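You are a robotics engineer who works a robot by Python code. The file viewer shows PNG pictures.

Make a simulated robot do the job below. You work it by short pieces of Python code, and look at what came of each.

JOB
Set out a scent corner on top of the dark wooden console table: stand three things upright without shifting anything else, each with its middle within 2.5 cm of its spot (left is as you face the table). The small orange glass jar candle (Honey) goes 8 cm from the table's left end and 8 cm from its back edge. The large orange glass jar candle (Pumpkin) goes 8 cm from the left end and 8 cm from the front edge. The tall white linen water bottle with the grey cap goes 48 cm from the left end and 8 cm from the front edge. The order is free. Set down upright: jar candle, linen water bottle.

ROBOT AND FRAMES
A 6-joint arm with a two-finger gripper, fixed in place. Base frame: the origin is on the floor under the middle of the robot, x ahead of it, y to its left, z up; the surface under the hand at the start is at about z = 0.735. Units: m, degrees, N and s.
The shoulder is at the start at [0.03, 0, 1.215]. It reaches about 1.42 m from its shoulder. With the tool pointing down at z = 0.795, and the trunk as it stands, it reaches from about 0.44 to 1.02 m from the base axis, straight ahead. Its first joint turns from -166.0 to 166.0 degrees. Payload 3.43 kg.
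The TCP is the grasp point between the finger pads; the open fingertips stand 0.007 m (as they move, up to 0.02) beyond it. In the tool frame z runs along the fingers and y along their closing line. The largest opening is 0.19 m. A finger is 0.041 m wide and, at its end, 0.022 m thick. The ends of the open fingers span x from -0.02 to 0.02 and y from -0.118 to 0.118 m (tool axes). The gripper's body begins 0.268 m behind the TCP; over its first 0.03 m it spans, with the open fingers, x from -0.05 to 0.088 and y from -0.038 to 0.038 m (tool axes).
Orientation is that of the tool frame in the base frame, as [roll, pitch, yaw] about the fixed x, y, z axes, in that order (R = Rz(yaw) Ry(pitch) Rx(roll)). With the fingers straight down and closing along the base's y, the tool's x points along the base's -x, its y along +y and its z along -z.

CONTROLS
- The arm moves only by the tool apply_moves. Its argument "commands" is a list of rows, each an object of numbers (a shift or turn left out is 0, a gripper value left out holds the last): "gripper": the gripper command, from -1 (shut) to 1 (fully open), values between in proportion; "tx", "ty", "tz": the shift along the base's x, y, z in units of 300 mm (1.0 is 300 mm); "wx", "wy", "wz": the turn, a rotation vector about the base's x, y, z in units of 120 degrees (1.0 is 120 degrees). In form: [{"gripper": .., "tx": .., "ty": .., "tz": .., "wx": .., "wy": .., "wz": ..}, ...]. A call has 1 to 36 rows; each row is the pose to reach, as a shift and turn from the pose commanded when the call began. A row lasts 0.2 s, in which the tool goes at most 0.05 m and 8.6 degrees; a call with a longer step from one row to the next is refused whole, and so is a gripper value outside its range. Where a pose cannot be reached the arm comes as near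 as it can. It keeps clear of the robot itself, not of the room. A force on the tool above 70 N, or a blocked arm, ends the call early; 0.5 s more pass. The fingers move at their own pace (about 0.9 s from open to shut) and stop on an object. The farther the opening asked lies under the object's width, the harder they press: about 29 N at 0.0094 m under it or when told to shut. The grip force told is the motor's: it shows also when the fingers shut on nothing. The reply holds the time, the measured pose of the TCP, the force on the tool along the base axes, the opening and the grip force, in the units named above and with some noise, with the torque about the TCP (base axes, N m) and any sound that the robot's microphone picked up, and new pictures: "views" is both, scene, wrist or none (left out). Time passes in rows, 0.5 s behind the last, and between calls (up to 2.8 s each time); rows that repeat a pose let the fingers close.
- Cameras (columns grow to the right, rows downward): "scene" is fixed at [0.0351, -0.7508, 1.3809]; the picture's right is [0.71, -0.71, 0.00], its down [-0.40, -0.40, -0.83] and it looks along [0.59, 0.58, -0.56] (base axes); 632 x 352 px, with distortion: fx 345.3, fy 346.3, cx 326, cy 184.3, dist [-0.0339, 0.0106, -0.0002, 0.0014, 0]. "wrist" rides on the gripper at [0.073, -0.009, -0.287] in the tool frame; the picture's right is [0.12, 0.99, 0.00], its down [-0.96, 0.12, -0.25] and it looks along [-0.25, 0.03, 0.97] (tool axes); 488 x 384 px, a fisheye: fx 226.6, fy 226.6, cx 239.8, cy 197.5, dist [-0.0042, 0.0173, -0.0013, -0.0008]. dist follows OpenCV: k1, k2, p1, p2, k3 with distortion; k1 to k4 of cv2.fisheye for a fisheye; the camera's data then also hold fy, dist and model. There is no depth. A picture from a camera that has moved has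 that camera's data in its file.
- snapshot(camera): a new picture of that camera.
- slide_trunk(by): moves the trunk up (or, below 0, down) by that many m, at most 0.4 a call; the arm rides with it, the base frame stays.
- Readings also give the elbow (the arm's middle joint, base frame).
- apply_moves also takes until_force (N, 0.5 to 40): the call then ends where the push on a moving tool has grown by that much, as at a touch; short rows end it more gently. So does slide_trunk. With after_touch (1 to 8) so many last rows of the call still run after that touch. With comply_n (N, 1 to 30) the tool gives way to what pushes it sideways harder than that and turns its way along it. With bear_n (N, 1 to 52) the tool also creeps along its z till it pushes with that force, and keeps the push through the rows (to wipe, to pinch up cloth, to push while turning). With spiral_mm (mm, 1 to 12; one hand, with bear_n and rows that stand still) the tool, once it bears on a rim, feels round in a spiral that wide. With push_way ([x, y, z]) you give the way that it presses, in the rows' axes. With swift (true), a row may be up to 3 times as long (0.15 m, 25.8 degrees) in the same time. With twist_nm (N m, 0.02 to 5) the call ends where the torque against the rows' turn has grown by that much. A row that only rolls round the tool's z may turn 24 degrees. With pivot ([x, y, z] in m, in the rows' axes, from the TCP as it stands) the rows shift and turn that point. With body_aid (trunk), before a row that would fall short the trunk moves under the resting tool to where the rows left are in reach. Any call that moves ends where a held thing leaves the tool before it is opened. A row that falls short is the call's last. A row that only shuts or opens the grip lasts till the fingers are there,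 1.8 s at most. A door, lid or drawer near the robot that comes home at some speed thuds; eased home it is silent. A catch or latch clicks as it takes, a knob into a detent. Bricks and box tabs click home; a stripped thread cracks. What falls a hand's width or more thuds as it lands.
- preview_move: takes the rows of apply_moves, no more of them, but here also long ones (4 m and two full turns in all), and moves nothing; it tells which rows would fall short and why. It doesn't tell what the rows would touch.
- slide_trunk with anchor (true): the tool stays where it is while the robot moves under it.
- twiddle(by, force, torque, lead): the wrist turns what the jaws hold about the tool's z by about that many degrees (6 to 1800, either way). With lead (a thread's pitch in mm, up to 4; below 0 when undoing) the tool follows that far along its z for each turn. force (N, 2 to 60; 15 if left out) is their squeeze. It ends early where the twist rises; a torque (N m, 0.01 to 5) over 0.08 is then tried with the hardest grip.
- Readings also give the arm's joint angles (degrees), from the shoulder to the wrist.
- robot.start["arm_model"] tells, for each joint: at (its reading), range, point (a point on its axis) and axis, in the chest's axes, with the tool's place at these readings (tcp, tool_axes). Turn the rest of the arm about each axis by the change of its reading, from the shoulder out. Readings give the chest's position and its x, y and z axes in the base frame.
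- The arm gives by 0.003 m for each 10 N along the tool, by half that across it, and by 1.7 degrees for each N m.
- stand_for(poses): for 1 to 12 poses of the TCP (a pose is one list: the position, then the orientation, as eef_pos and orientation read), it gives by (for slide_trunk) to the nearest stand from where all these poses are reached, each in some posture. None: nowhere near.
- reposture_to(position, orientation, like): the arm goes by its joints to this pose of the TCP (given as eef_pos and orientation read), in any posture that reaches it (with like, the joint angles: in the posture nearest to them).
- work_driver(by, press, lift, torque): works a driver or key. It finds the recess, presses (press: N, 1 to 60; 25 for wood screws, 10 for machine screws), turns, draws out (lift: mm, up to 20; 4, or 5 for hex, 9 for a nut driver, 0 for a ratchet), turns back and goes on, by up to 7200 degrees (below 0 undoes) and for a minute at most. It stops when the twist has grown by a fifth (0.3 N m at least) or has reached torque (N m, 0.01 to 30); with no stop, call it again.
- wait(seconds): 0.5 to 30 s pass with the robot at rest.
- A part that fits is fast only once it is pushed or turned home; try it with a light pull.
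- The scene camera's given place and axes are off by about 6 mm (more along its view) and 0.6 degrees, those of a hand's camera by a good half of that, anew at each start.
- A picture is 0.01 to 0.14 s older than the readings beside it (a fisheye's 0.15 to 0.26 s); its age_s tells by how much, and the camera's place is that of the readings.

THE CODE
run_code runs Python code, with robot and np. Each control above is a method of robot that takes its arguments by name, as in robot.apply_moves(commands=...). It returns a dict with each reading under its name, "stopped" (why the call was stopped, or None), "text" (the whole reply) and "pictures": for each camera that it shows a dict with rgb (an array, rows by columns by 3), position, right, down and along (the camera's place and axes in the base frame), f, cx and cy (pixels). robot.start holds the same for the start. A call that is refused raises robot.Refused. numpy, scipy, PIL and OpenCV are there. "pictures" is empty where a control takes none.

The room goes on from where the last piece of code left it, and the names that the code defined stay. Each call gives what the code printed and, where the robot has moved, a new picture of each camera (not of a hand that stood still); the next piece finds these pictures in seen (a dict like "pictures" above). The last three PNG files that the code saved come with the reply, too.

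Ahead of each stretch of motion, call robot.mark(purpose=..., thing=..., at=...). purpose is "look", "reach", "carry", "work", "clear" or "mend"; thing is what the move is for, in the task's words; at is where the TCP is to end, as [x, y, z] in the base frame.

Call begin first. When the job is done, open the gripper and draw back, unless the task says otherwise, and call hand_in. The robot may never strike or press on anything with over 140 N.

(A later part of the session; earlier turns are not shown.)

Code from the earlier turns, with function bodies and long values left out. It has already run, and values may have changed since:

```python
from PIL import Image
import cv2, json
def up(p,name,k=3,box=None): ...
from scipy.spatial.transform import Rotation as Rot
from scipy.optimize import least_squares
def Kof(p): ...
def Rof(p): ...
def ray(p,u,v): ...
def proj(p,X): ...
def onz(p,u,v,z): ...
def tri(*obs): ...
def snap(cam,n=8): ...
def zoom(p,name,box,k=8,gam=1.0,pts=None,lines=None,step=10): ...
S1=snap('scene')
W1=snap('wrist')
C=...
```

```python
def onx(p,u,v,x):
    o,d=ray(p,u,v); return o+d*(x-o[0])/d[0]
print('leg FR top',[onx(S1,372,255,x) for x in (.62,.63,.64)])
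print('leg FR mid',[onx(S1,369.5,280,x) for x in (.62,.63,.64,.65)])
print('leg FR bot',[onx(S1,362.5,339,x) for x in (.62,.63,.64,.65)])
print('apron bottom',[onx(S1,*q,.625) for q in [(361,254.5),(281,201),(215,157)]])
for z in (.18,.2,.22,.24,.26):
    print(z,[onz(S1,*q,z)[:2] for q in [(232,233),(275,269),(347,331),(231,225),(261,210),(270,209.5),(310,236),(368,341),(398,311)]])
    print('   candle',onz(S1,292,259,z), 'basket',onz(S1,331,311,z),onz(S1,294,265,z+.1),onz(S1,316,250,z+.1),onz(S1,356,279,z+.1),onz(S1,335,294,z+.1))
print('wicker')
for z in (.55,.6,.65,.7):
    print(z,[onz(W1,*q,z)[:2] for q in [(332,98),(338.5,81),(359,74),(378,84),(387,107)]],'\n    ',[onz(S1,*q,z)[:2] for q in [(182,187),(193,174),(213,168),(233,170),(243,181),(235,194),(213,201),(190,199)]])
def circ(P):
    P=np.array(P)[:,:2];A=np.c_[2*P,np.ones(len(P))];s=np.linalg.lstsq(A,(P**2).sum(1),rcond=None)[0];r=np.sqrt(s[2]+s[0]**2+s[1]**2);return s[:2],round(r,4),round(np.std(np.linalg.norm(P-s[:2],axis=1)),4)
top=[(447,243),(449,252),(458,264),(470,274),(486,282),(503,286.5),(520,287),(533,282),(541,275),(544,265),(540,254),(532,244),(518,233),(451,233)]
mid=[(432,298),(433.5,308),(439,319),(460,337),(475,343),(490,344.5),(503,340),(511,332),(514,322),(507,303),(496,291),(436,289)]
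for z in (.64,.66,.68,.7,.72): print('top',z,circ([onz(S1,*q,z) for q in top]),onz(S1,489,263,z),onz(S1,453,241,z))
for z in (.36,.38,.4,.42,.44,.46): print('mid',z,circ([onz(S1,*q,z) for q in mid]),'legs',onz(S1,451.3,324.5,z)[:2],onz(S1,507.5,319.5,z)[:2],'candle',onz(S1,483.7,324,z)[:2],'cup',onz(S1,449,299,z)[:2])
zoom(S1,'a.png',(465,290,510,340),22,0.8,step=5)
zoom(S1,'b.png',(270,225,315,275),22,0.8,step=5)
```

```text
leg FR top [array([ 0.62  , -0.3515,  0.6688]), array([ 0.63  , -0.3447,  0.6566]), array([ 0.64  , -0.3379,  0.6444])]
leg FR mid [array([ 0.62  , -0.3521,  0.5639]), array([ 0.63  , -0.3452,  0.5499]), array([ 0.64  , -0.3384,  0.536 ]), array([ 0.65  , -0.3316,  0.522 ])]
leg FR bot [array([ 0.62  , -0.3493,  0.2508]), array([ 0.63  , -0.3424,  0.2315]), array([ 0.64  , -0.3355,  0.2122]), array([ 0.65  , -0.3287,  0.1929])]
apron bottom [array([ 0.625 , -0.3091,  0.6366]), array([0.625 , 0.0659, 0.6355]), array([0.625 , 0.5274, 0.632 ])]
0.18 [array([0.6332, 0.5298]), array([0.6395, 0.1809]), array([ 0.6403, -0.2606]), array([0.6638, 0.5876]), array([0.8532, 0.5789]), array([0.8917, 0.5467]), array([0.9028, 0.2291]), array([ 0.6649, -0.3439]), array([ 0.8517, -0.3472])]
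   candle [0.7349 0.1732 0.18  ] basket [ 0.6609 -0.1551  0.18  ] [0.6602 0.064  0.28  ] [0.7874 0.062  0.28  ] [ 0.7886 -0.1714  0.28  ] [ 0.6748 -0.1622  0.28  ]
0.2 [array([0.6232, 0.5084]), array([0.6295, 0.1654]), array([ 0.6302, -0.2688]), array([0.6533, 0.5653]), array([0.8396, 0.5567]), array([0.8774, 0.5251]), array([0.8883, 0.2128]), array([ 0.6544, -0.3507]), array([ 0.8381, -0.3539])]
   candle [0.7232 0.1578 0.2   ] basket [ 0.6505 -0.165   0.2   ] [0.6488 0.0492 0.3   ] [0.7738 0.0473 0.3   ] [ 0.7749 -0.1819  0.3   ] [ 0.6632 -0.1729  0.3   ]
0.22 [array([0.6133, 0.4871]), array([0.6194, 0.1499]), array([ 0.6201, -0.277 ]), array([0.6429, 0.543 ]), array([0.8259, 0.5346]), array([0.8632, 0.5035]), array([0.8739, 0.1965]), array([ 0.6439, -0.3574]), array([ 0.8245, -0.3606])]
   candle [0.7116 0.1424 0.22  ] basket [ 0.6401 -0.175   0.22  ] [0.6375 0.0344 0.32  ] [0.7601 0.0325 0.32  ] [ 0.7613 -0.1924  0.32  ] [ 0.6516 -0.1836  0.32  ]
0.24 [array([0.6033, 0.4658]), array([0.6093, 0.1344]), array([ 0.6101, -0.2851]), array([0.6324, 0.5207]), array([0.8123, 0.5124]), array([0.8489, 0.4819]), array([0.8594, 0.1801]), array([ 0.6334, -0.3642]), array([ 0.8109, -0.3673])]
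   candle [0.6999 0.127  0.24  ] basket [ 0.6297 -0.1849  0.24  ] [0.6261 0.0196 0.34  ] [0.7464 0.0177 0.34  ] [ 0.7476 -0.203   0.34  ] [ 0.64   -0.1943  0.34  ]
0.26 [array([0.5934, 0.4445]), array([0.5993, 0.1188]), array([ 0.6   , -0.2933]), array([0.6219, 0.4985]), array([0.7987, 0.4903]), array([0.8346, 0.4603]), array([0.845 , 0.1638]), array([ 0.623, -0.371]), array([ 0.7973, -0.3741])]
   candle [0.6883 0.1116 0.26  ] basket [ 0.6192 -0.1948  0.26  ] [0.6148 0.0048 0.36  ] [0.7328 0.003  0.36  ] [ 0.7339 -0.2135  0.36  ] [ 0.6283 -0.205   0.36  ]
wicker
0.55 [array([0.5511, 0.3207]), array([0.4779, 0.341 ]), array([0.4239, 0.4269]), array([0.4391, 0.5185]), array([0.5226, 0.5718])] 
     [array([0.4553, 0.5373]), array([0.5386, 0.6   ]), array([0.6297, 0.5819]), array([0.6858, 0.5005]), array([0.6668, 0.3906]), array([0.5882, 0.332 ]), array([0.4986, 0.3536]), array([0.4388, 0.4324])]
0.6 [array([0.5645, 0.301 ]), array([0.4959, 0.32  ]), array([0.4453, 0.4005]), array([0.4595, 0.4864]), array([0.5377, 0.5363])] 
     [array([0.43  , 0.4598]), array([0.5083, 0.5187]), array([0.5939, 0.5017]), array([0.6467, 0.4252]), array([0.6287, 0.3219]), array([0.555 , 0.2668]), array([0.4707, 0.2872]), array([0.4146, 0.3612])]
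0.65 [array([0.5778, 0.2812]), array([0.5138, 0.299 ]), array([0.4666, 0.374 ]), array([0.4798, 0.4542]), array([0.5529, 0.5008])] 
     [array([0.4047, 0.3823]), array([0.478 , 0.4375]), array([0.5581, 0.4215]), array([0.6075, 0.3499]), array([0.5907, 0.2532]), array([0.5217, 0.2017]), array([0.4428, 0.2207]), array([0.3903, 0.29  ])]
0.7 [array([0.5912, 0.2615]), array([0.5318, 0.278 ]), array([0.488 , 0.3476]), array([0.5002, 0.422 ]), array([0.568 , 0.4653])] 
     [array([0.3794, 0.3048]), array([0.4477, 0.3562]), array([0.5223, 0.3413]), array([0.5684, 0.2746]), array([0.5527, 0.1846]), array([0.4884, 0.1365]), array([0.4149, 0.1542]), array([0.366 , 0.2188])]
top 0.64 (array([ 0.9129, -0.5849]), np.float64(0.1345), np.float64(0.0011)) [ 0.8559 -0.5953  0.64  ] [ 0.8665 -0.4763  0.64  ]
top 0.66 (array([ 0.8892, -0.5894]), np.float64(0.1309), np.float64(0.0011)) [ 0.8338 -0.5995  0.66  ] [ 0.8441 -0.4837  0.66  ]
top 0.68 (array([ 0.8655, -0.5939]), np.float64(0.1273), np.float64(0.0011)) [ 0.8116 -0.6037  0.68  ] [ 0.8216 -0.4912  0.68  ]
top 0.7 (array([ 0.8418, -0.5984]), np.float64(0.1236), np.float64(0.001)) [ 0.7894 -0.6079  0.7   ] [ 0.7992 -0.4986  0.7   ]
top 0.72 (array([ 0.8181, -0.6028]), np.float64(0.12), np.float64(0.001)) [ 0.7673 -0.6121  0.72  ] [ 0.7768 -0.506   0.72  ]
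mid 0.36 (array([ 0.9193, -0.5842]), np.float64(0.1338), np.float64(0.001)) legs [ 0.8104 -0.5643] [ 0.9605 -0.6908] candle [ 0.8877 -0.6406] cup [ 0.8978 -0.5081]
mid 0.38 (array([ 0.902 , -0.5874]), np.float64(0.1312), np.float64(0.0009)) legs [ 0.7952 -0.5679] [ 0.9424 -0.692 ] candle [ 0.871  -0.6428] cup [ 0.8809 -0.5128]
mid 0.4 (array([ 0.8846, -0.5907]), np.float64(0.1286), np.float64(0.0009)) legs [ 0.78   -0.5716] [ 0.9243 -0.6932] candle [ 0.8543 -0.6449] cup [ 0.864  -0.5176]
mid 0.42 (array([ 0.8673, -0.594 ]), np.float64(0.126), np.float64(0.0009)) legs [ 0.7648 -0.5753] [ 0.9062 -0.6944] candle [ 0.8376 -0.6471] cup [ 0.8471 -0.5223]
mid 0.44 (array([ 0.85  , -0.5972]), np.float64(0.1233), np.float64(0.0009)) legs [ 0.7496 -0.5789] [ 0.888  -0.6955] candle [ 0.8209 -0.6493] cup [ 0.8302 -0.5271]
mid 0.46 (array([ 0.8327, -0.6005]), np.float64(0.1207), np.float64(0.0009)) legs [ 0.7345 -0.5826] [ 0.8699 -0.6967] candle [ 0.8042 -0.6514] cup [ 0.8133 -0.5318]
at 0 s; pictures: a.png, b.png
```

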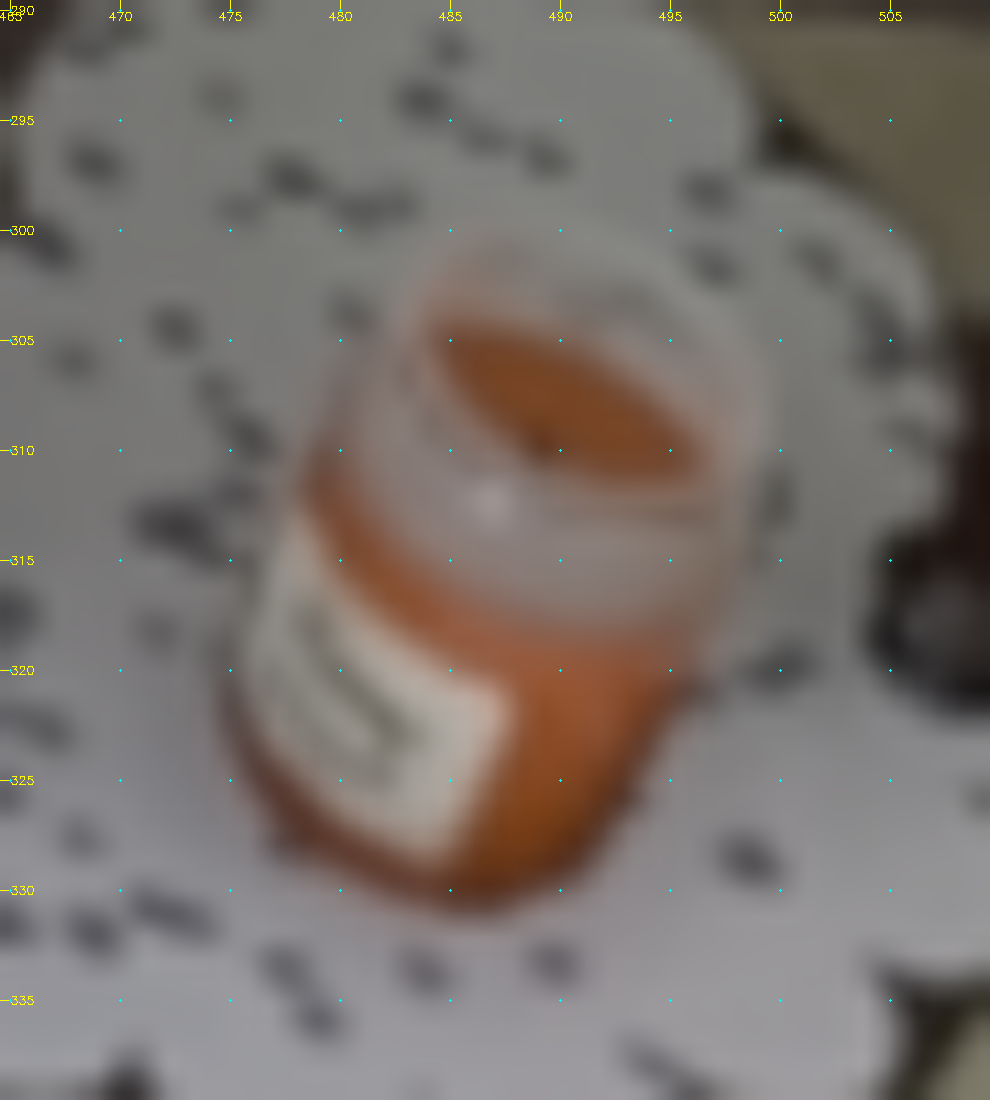

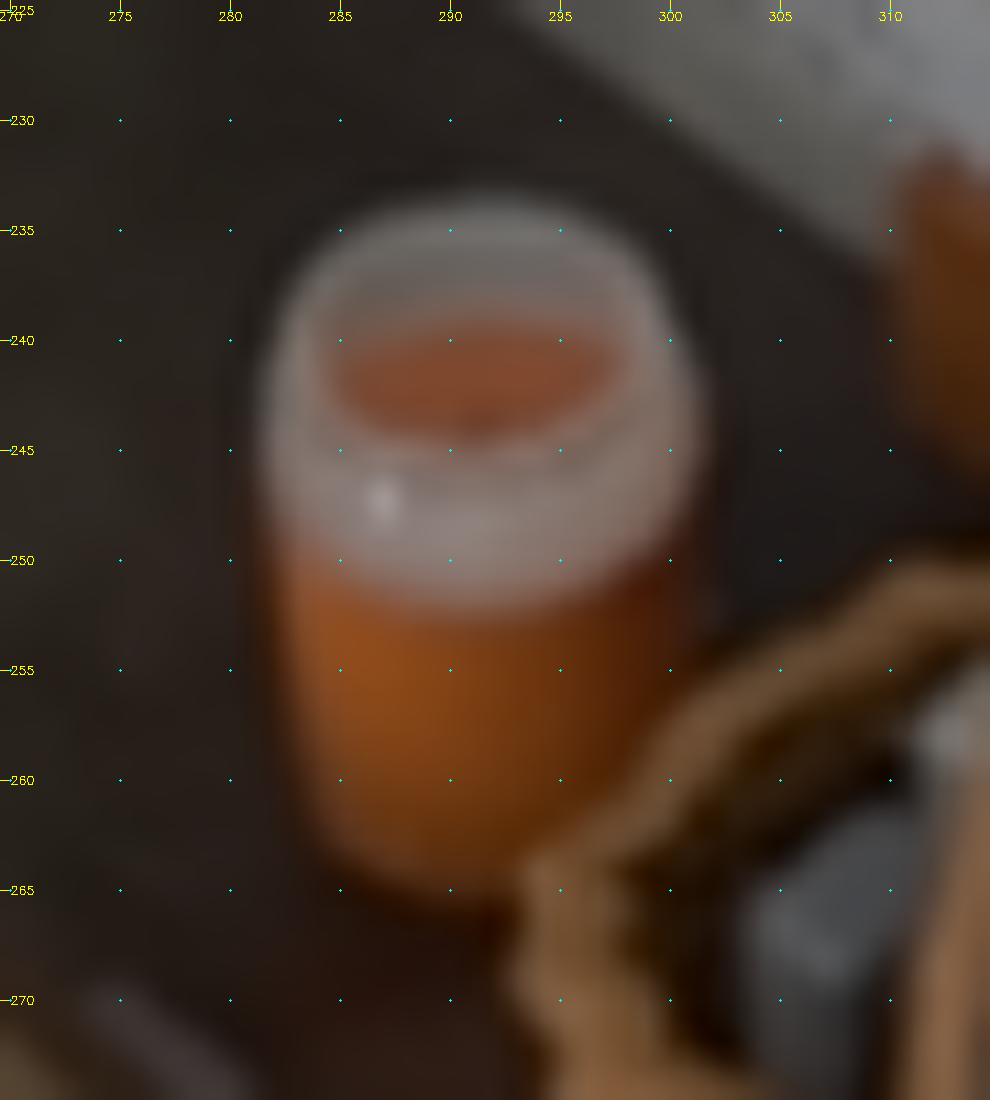

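```python
AM=robot.start['arm_model']
AT=np.array(AM['at']);PT=np.array(AM['point']);AX=np.array(AM['axis']);RG=np.array(AM['range'])
J=[0,1,3,4,5,6]
CH0=np.array(robot.start['chest position'])
TA=np.array(AM['tool_axes']).T
def rod(a,t):
    a=a/np.linalg.norm(a);K=np.array([[0,-a[2],a[1]],[a[2],0,-a[0]],[-a[1],a[0],0]]);return np.eye(3)+np.sin(t)*K+(1-np.cos(t))*K@K
def fk(q,cz):
    R=np.eye(3);t=np.array([CH0[0],CH0[1],cz]);P={};Rs={}
    for n,j in enumerate(J):
        P[j]=R@PT[j]+t
        r=rod(AX[j],np.radians(q[n]-AT[j])); t=t+R@(PT[j]-r@PT[j]); R=R@r; Rs[j]=R
    return R@np.array(AM['tcp'])+t,R@TA,P
def ik(p,R,cz,q0):
    def f(q):
        a,b,_=fk(q,cz); return np.r_[a-p,.3*Rot.from_matrix(b@R.T).as_rotvec(),1e-6*(q-q0)]
    s=least_squares(f,np.clip(q0,RG[J,0]+.01,RG[J,1]-.01),bounds=(RG[J,0],RG[J,1]))
    return s.x,np.linalg.norm(s.fun[:6])
def ori(az,tilt):
    # tilt: degrees below level; camera underneath
    return (Rot.from_euler('z',az,degrees=True)*Rot.from_euler('y',-(90-tilt),degrees=True)).as_matrix()@np.diag([-1.,1,-1])
q0=AT[J]; print(fk(q0,CH0[2]))
zoom(W1,'a.png',(0,0,320,190),5,0.8,step=20)
zoom(S1,'b.png',(0,0,380,352),3.5 if False else 4,0.8,step=20)
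print('appl',[onz(W1,*q,0) for q in [(105.5,39),(99,75),(113,23),(119,0)]])
print('wall',[onz(W1,*q,0) for q in [(403,10),(402,110),(400,226)]])
for z in (.05,.1,.2,.25,.3,.35): print(z,[onz(W1,*q,z)[:2] for q in [(223,46),(279,53),(205,47),(295,57)]],[onz(S1,*q,z)[:2] for q in [(209,320),(236,351),(197,320),(158,343)]])
```

```text
(array([0.8331, 0.0166, 1.0623]), array([[-1.   ,  0.   ,  0.001],
       [ 0.   ,  1.   ,  0.   ],
       [-0.001,  0.   , -1.   ]]), {0: array([ 0.0297, -0.0007,  1.0368]), 1: array([ 0.0296, -0.0007,  1.2148]), 3: array([0.4268, 0.0078, 1.626 ]), 4: array([0.5702, 0.0109, 1.6059]), 5: array([0.8327, 0.0166, 1.4773]), 6: array([0.8328, 0.0166, 1.4073])})
appl [array([ 0.0938, -1.005 ,  0.    ]), array([ 0.3661, -1.0006,  0.    ]), array([-0.0314, -0.9727,  0.    ]), array([-0.2331, -0.9766,  0.    ])]
wall [array([-0.525 ,  1.1182,  0.    ]), array([0.3387, 1.1022, 0.    ]), array([1.182 , 1.3023, 0.    ])]
0.05 [array([ 0.2002, -0.1593]), array([0.2015, 0.1689]), array([ 0.214, -0.264]), array([0.2083, 0.2657])] [array([0.3162, 0.254 ]), array([0.3213, 0.049 ]), array([0.2784, 0.2911]), array([0.1091, 0.3056])]
0.1 [array([ 0.222 , -0.1529]), array([0.2231, 0.1626]), array([ 0.2352, -0.2535]), array([0.2297, 0.2557])] [array([0.3056, 0.2163]), array([0.3105, 0.019 ]), array([0.2693, 0.252 ]), array([0.1063, 0.2659])]
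0.2 [array([ 0.2655, -0.1401]), array([0.2665, 0.1501]), array([ 0.2776, -0.2326]), array([0.2726, 0.2357])] [array([0.2845, 0.1408]), array([ 0.289 , -0.0411]), array([0.251 , 0.1737]), array([0.1008, 0.1865])]
0.25 [array([ 0.2872, -0.1336]), array([0.2882, 0.1438]), array([ 0.2988, -0.2222]), array([0.294 , 0.2257])] [array([0.274, 0.103]), array([ 0.2783, -0.0712]), array([0.2419, 0.1345]), array([0.098 , 0.1468])]
0.3 [array([ 0.3089, -0.1272]), array([0.3099, 0.1376]), array([ 0.32  , -0.2118]), array([0.3154, 0.2157])] [array([0.2634, 0.0653]), array([ 0.2675, -0.1012]), array([0.2327, 0.0954]), array([0.0952, 0.1071])]
0.35 [array([ 0.3307, -0.1208]), array([0.3316, 0.1313]), array([ 0.3412, -0.2013]), array([0.3368, 0.2057])] [array([0.2528, 0.0275]), array([ 0.2568, -0.1313]), array([0.2236, 0.0563]), array([0.0924, 0.0674])]
at 0 s; pictures: a.png, b.png
```

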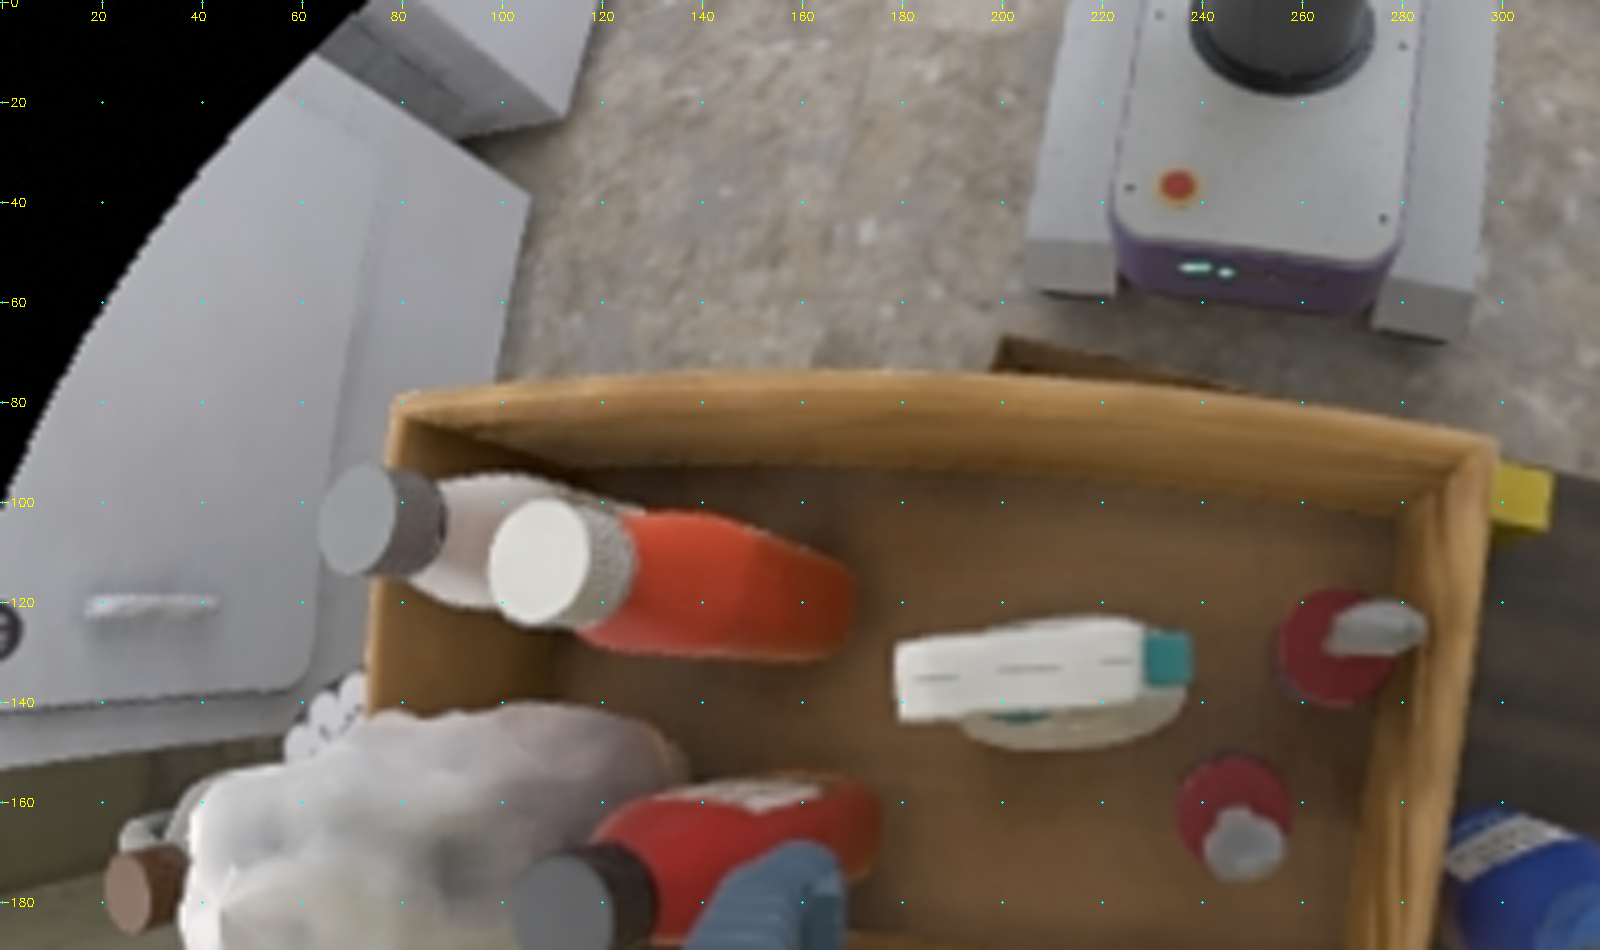

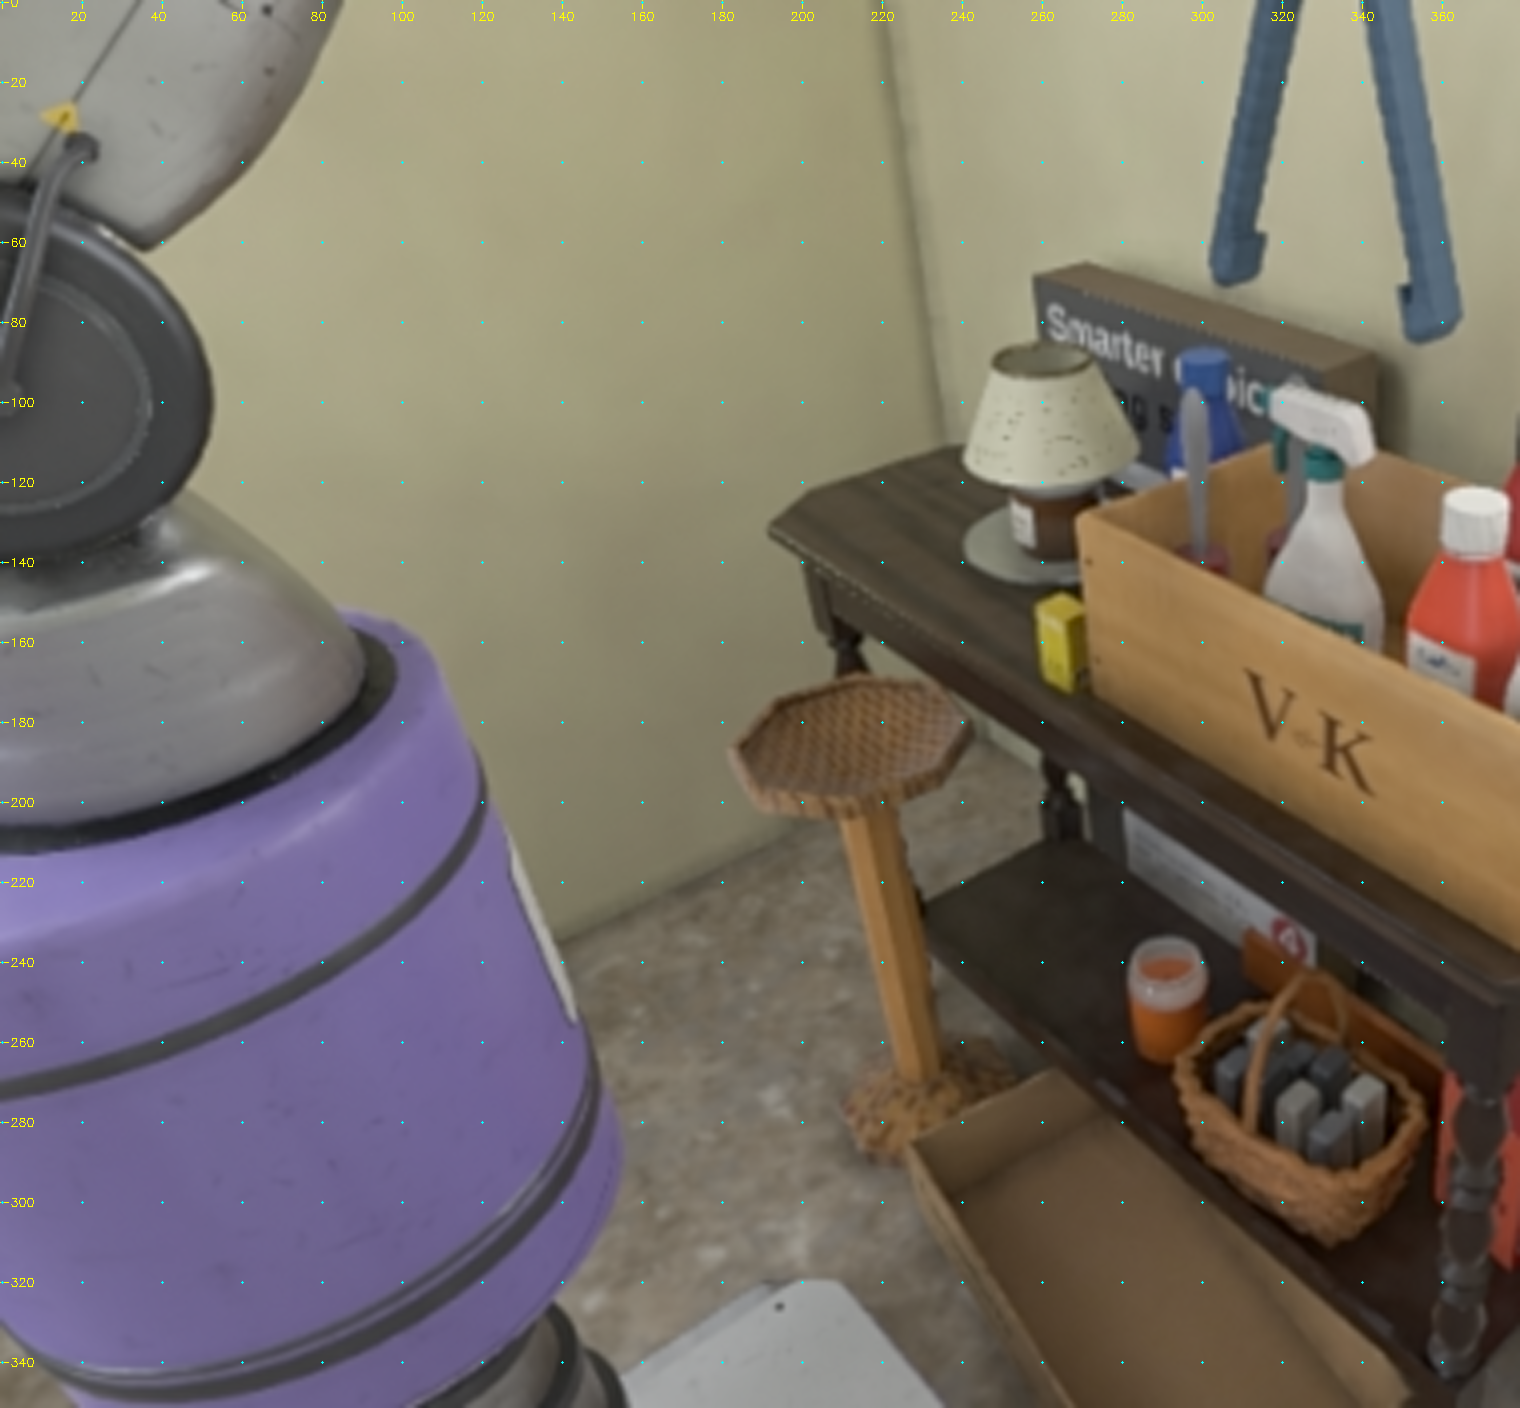

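```python
def seed(p,R,sg):
    w=np.array(p)-.415*R[:,2]; return np.array([-np.degrees(np.arctan2(w[1],w[0]-.03)),70,80,0,40*sg,0.])
def show(n,p,az,t,cz,sg=-1):
    R=ori(az,t);q,e=ik(np.array(p),R,cz,seed(p,R,sg));_,_,P=fk(q,cz)
    print(n,az,t,cz,np.round(q),round(e,4),'elb',np.round(P[3],3),'wr',np.round(P[5],3))
print(ori(0,30))
for cz in (1.03,1.1):
  for t in (25,35,45):
    for az in (10,20,30): show('honey',[.87,-.643,.42],az,t,cz)
for cz in (1.03,1.1):
  for t in (15,25,35):
    for az in (-15,0): show('pump',[.73,.165,.245],az,t,cz)
for cz in (1.03,1.1):
  for az in (0,20):
    show('hplace',[.867,.625,.77],az,35,cz);show('pplace',[.68,.625,.79],az,25,cz)
def eul(R): return list(Rot.from_matrix(R).as_euler('xyz',degrees=True))
print(robot.stand_for(poses=[[.87,-.643,.42]+eul(ori(20,35))]))
print(robot.stand_for(poses=[[.73,.165,.245]+eul(ori(0,25))]))
print(robot.stand_for(poses=[[.87,-.643,.42]+eul(ori(20,35)),[.73,.165,.245]+eul(ori(0,25)),[.867,.625,.77]+eul(ori(20,35)),[.68,.625,.79]+eul(ori(20,25)),[.706,-.326,1.17]+eul(ori(0,90))]))
```

```text
[[-0.5    0.     0.866]
 [ 0.     1.     0.   ]
 [-0.866  0.    -0.5  ]]
honey 10 25 1.03 [ 56.  97.  47. -87. -56.  40.] 0.0 elb [ 0.339 -0.467  0.917] wr [ 0.5   -0.708  0.595]
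honey 20 25 1.03 [  58.  111.   10. -106.  -67.   64.] 0.0041 elb [ 0.306 -0.436  0.785] wr [ 0.515 -0.766  0.598]
honey 30 25 1.03 [  58.  110.   10. -110.  -70.   63.] 0.0393 elb [ 0.309 -0.441  0.796] wr [ 0.52  -0.774  0.619]
honey 10 35 1.03 [ 54.  91.  51. -95. -48.  47.] 0.0 elb [ 0.362 -0.462  0.973] wr [ 0.535 -0.702  0.658]
honey 20 35 1.03 [  56.  100.   28. -112.  -59.   63.] 0.0 elb [ 0.343 -0.457  0.886] wr [ 0.551 -0.759  0.658]
honey 30 35 1.03 [  56.  107.   10. -120.  -68.   69.] 0.0262 elb [ 0.33  -0.441  0.825] wr [ 0.558 -0.774  0.669]
honey 10 45 1.03 [  52.   88.   52. -108.  -41.   61.] 0.0 elb [ 0.385 -0.448  1.01 ] wr [ 0.581 -0.694  0.713]
honey 20 45 1.03 [  53.   95.   33. -123.  -53.   71.] 0.0 elb [ 0.371 -0.45   0.939] wr [ 0.594 -0.743  0.713]
honey 30 45 1.03 [  53.  104.   10. -131.  -66.   77.] 0.0176 elb [ 0.356 -0.435  0.853] wr [ 0.602 -0.764  0.719]
honey 10 25 1.1 [ 56. 108.  31. -91. -56.  47.] 0.0 elb [ 0.323 -0.442  0.887] wr [ 0.5   -0.708  0.595]
honey 20 25 1.1 [  57.  115.   10. -104.  -62.   61.] 0.024 elb [ 0.301 -0.42   0.823] wr [ 0.506 -0.737  0.612]
honey 30 25 1.1 [  57.  113.   10. -109.  -65.   59.] 0.0581 elb [ 0.304 -0.426  0.835] wr [ 0.512 -0.747  0.634]
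honey 10 35 1.1 [ 54. 100.  40. -97. -48.  51.] 0.0 elb [ 0.353 -0.45   0.958] wr [ 0.535 -0.702  0.658]
honey 20 35 1.1 [  55.  111.   10. -115.  -60.   69.] 0.0109 elb [ 0.323 -0.423  0.852] wr [ 0.545 -0.743  0.663]
honey 30 35 1.1 [  55.  110.   10. -119.  -63.   66.] 0.043 elb [ 0.325 -0.427  0.861] wr [ 0.549 -0.75   0.68 ]
honey 10 45 1.1 [  52.   96.   42. -110.  -41.   64.] 0.0 elb [ 0.38  -0.441  1.001] wr [ 0.581 -0.694  0.713]
honey 20 45 1.1 [  53.  108.   10. -128.  -58.   80.] 0.004 elb [ 0.35  -0.42   0.881] wr [ 0.592 -0.737  0.715]
honey 30 45 1.1 [  53.  108.   10. -129.  -61.   74.] 0.0324 elb [ 0.35  -0.423  0.887] wr [ 0.592 -0.742  0.725]
pump -15 15 1.03 [-41. 112.  87.  53. -86.  16.] 0.0 elb [0.416 0.332 0.774] wr [0.343 0.269 0.352]
pump 0 15 1.03 [-29. 114.  93.  28. -99.  13.] 0.0 elb [0.467 0.242 0.755] wr [0.329 0.165 0.352]
pump -15 25 1.03 [-38. 105.  96.  48. -78.  17.] 0.0 elb [0.454 0.331 0.838] wr [0.367 0.262 0.42 ]
pump 0 25 1.03 [-27. 107. 101.  24. -91.  13.] 0.0 elb [0.502 0.241 0.819] wr [0.354 0.165 0.42 ]
pump -15 35 1.03 [-34.  99. 102.  42. -69.  16.] 0.0 elb [0.49  0.313 0.902] wr [0.402 0.253 0.483]
pump 0 35 1.03 [-25. 100. 107.  20. -80.  11.] 0.0 elb [0.532 0.23  0.886] wr [0.39  0.165 0.483]
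pump -15 15 1.1 [-41. 118.  77.  53. -82.  12.] 0.009 elb [0.396 0.313 0.795] wr [0.346 0.27  0.367]
pump 0 15 1.1 [-29. 118.  86.  28. -93.  11.] 0.0185 elb [0.452 0.233 0.795] wr [0.338 0.17  0.382]
pump -15 25 1.1 [-38. 112.  85.  48. -76.  14.] 0.0 elb [0.432 0.314 0.845] wr [0.367 0.262 0.42 ]
pump 0 25 1.1 [-27. 114.  91.  24. -87.  11.] 0.0 elb [0.478 0.228 0.83 ] wr [0.354 0.165 0.42 ]
pump -15 35 1.1 [-34. 105.  92.  42. -67.  14.] 0.0 elb [0.474 0.302 0.907] wr [0.402 0.253 0.483]
pump 0 35 1.1 [-25. 107.  97.  21. -77.  10.] 0.0 elb [0.513 0.222 0.894] wr [0.39  0.165 0.483]
hplace 0 35 1.03 [-52.  56.  86.  86. -40. -49.] 0.0 elb [0.338 0.388 1.316] wr [0.527 0.625 1.008]
pplace 0 25 1.03 [-66.  52. 105.  78. -58. -24.] 0.0 elb [0.221 0.437 1.346] wr [0.304 0.625 0.965]
hplace 20 35 1.03 [-45.  51.  99.  44. -29. -25.] 0.0 elb [0.365 0.329 1.356] wr [0.548 0.509 1.008]
pplace 20 25 1.03 [-59.  48. 121.  43. -57.  -8.] 0.0 elb [0.262 0.389 1.379] wr [0.327 0.496 0.965]
hplace 0 35 1.1 [-52.  61.  85.  81. -40. -43.] 0.0 elb [0.353 0.407 1.338] wr [0.527 0.625 1.008]
pplace 0 25 1.1 [-66.  58. 104.  75. -59. -19.] 0.0 elb [0.234 0.466 1.361] wr [0.304 0.625 0.965]
hplace 20 35 1.1 [-45.  57.  98.  39. -33. -19.] 0.0 elb [0.387 0.351 1.377] wr [0.548 0.509 1.008]
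pplace 20 25 1.1 [-59.  55. 119.  41. -61.  -4.] 0.0 elb [0.283 0.424 1.389] wr [0.327 0.496 0.965]
{'stopped': None, 'text': 'by: None', 'by': None, 'pictures': {}}
{'stopped': None, 'text': 'by: -0.1', 'by': -0.1, 'pictures': {}}
{'stopped': None, 'text': 'by: None', 'by': None, 'pictures': {}}
at 0 s; pictures: scene, wrist
```

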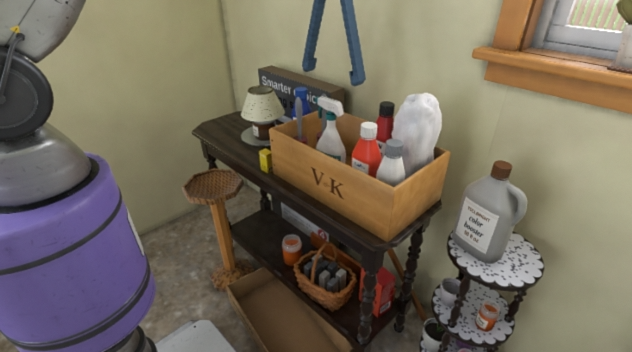

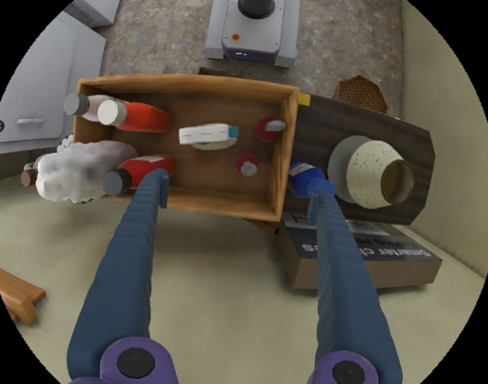

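```python
for t in (15,25,35,45):
    print(t,[(az,robot.stand_for(poses=[[.87,-.643,.42]+eul(ori(az,t))])['by']) for az in (-10,0,5,10,15,20)])
for t in (15,25,35,45):
    print('p',t,[(az,robot.stand_for(poses=[[.73,.165,.245]+eul(ori(az,t))])['by']) for az in (-20,-10,0,10,20)])
for z in (.96,1.1,1.16,1.2): show('bottle',[.706,-.326,z],0,90,CH0[2],1); show('bottle',[.706,-.326,z],-25,90,1.03,1)
show('b',[.68,.225,.95],0,90,CH0[2],1)
print('duster',tri((S1,422,97),(W1,45,178)))
zoom(S1,'a.png',(290,0,380,95),10,0.7)
```

```text
15 [(-10, -0.1), (0, None), (5, None), (10, None), (15, None), (20, None)]
25 [(-10, -0.1), (0, -0.1), (5, None), (10, None), (15, None), (20, None)]
35 [(-10, -0.1), (0, -0.1), (5, None), (10, None), (15, None), (20, None)]
45 [(-10, -0.1), (0, -0.1), (5, -0.1), (10, None), (15, None), (20, None)]
p 15 [(-20, None), (-10, None), (0, None), (10, None), (20, None)]
p 25 [(-20, -0.1), (-10, -0.1), (0, -0.1), (10, -0.1), (20, -0.1)]
p 35 [(-20, -0.1), (-10, -0.1), (0, -0.1), (10, -0.1), (20, -0.1)]
p 45 [(-20, -0.1), (-10, -0.1), (0, 0.0), (10, 0.0), (20, 0.0)]
bottle 0 90 1.2133 [ 26.  40.  92.  -0.  49. -26.] 0.0 elb [ 0.388 -0.173  1.625] wr [ 0.706 -0.326  1.375]
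bottle -25 90 1.03 [26. 31. 81. -0. 68. -1.] 0.0 elb [ 0.332 -0.146  1.495] wr [ 0.706 -0.326  1.375]
bottle 0 90 1.2133 [ 26.  33.  84.  -0.  63. -26.] 0.0 elb [ 0.342 -0.151  1.669] wr [ 0.706 -0.326  1.515]
bottle -25 90 1.03 [26. 29. 66. -0. 85. -1.] 0.0 elb [ 0.316 -0.139  1.506] wr [ 0.706 -0.326  1.515]
bottle 0 90 1.2133 [ 26.  31.  79.  -0.  70. -26.] 0.0 elb [ 0.328 -0.144  1.681] wr [ 0.706 -0.326  1.575]
bottle -25 90 1.03 [26. 30. 56. -0. 94. -1.] 0.0 elb [ 0.322 -0.141  1.502] wr [ 0.706 -0.326  1.575]
bottle 0 90 1.2133 [ 26.  30.  75.  -0.  75. -26.] 0.0 elb [ 0.322 -0.141  1.686] wr [ 0.706 -0.326  1.615]
bottle -25 90 1.03 [ 26.  31.  48.  -0. 100.  -1.] 0.0 elb [ 0.332 -0.146  1.495] wr [ 0.706 -0.326  1.615]
b 0 90 1.2133 [-19.  35. 102.   0.  42.  19.] 0.0 elb [0.376 0.12  1.654] wr [0.68  0.225 1.365]
duster (array([ 0.838 , -0.3098,  1.064 ]), [0.0021, 0.0021])
at 0 s; pictures: scene, wrist, a.png
```

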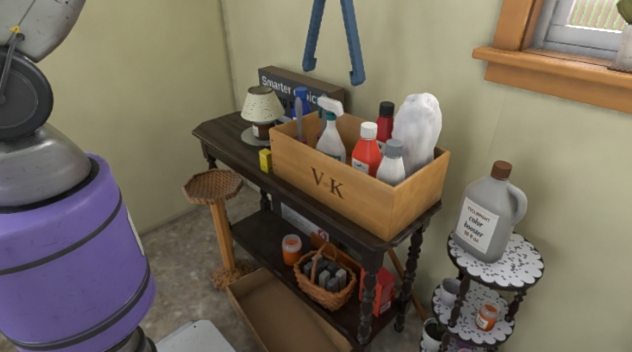

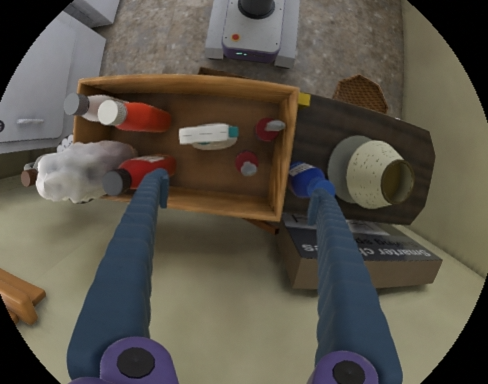

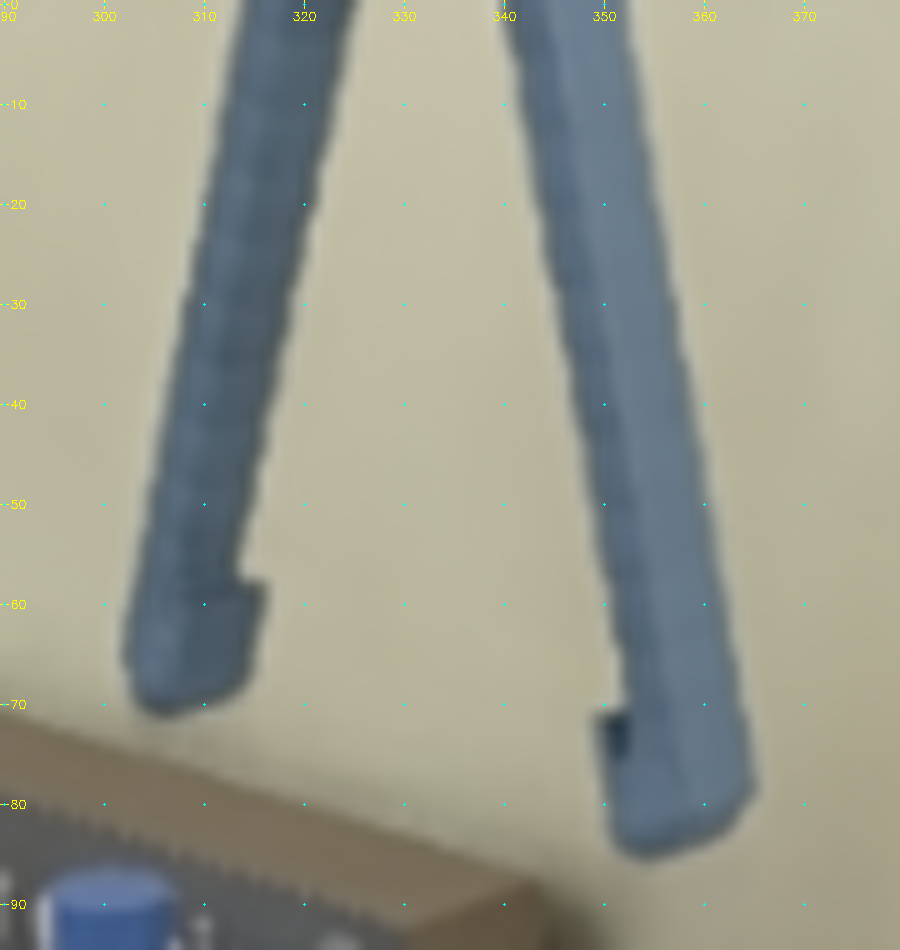

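```python
from scipy.interpolate import CubicSpline, PchipInterpolator
from scipy.ndimage import gaussian_filter1d
def G(w): return float(np.clip(2*w/.19-1,-1,1))
cur={'p':np.array(robot.start['eef_pos']),'R':Rot.from_euler('xyz',robot.start['orientation'],degrees=True).as_matrix(),'az':0.,'t':90.,'w':.19}
last=robot.start
def path(wps,v=.04,wmax=6.,blend=.03,acc=3):
    # wps: [x,y,z,az,tilt,width]; polyline with rounded corners, eased ends
    A=np.array([list(cur['p'])+[cur['az'],cur['t'],cur['w']]]+[list(w) for w in wps],float)
    def cost(A):
        d=np.diff(A,axis=0); return np.maximum(np.linalg.norm(d[:,:3],axis=1)/v,np.hypot(d[:,3],d[:,4])/wmax)+1e-9
    s=np.r_[0,np.cumsum(cost(A))];N=1500;u=np.linspace(0,s[-1],N)
    D=np.array([np.interp(u,s,A[:,i]) for i in range(6)]).T
    if len(wps)>1 and blend>0:
        sg=min(blend/v/(s[-1]/N),300);m=int(4*sg)+1
        E=np.r_[2*D[0]-D[m:0:-1],D,2*D[-1]-D[-2:-m-2:-1]];D=gaussian_filter1d(E,sg,axis=0)[m:-m]
    s=np.r_[0,np.cumsum(cost(D))];n=1
    while True:
        k=np.arange(n);sp=np.minimum(1,np.minimum((k+.7)/acc,(n-1-k+.6)/acc))
        if sp.sum()>=s[-1]:break
        n+=1
    uu=np.cumsum(sp)/sp.sum()*s[-1]
    out=np.array([np.interp(uu,s,D[:,i]) for i in range(6)]).T; out[-1]=A[-1]; return out
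def rows(P):
    o=[]
    for a in P:
        d=(a[:3]-cur['p'])/.3;w=Rot.from_matrix(ori(a[3],a[4])@cur['R'].T).as_rotvec(degrees=True)/120
        o.append(dict(gripper=G(a[5]),tx=float(d[0]),ty=float(d[1]),tz=float(d[2]),wx=float(w[0]),wy=float(w[1]),wz=float(w[2])))
    return o
def sync(r):
    cur['p']=np.array(r['eef_pos']);cur['R']=Rot.from_euler('xyz',r['orientation'],degrees=True).as_matrix()
    R=cur['R'];cur['az']=float(np.degrees(np.arctan2(-R[0,1],R[1,1])));cur['t']=float(np.degrees(np.arctan2(-R[2,2],-R[2,0])))
def go(P,**kw):
    global last
    P=np.array(P,float);r=robot.apply_moves(commands=rows(P),**kw);last=r;print(r['text'])
    a=P[-1];cur.update(p=a[:3].copy(),R=ori(a[3],a[4]),az=a[3],t=a[4],w=a[5])
    if r['stopped'] or np.linalg.norm(np.array(r['eef_pos'])-a[:3])>.01: print('STOPPED',r['stopped']);sync(r)
    return r
def prev(P):
    r=robot.preview_move(commands=rows(np.array(P,float)));print(r['text']);return r
P=path([[.75,-.14,1.10,14,90,.13],[.706,-.326,1.09,25,90,.08],[.706,-.326,1.03,25,90,.08]],blend=.025)
print(P);r=prev(P);print({k:v for k,v in r.items() if k!='text'})
```

```text
[[ 0.8303  0.0098  1.0614  0.6615 90.      0.1872]
 [ 0.8206 -0.0083  1.0661  2.2679 90.      0.1803]
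 [ 0.8053 -0.0369  1.0734  4.8192 90.      0.1693]
 [ 0.7882 -0.0687  1.0816  7.654  90.      0.1572]
 [ 0.7712 -0.1006  1.0898 10.4844 90.      0.1451]
 [ 0.7554 -0.1334  1.0964 13.2305 90.      0.1332]
 [ 0.7437 -0.1685  1.0981 15.6438 90.      0.1225]
 [ 0.7348 -0.2044  1.0965 17.8064 90.      0.1127]
 [ 0.7263 -0.2404  1.0946 19.9358 90.      0.103 ]
 [ 0.7177 -0.2764  1.0925 22.0638 90.      0.0933]
 [ 0.7095 -0.3113  1.0847 24.1291 90.      0.084 ]
 [ 0.7063 -0.3248  1.0571 24.9301 90.      0.0803]
 [ 0.706  -0.3259  1.0374 24.9922 90.      0.08  ]
 [ 0.706  -0.326   1.03   25.     90.      0.08  ]]
every row is in reach
{'stopped': None, 'every row is in reach': '', 'pictures': {}}
at 0 s; pictures: scene, wrist
```

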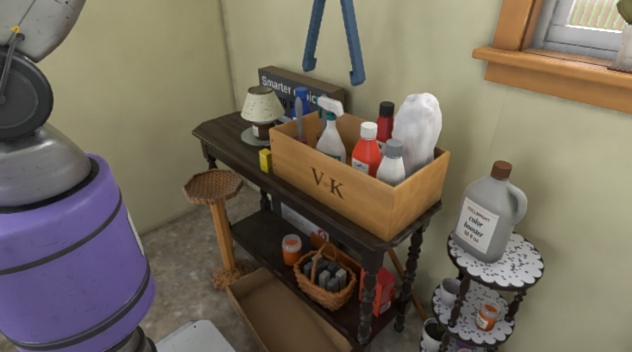

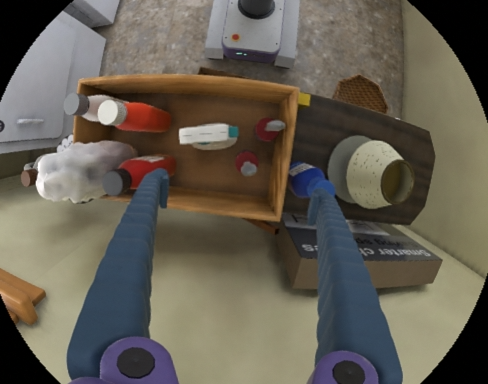

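```python
robot.mark(purpose='reach',thing='linen water bottle',at=[.706,-.326,.964])
P=path([[.74,-.14,1.10,14,90,.125],[.706,-.326,1.09,25,90,.08],[.706,-.326,1.03,25,90,.08]],blend=.025)
go(P)
S2=snap('scene');W2=snap('wrist')
zoom(W2,'a.png',(0,0,488,384),3,0.8,step=20)
zoom(S2,'b.png',(340,60,460,200),8,0.8,pts=[last['eef_pos']])
```

```text
time: 4.0
eef_pos: [0.7037, -0.3261, 1.032]
orientation: [179.9, 0.1, -155.4]
ft_force: [-0.1, -0.6, 0.6]
ft_torque: [-0.03, 0.0, 0.0]
gripper_width: 0.0806
gripper_force: 0.0
joint angles: [25.9, 35.5, 0.0, 88.6, 0.2, 55.9, -50.8]
elbow: [0.3613, -0.161, 1.654]
joints allow a turn about the tool's z of: [220.0, -120.0]
trunk travel left (down, up): [-0.192, 0.248]
chest position: [0.0007, -0.0008, 1.2133]
chest axes: [[1.0, -0.0001, -0.0009], [0.0001, 1.0, 0.0001], [0.0009, -0.0001, 1.0]]
at 4 s; pictures: scene, wrist, a.png, b.png
```

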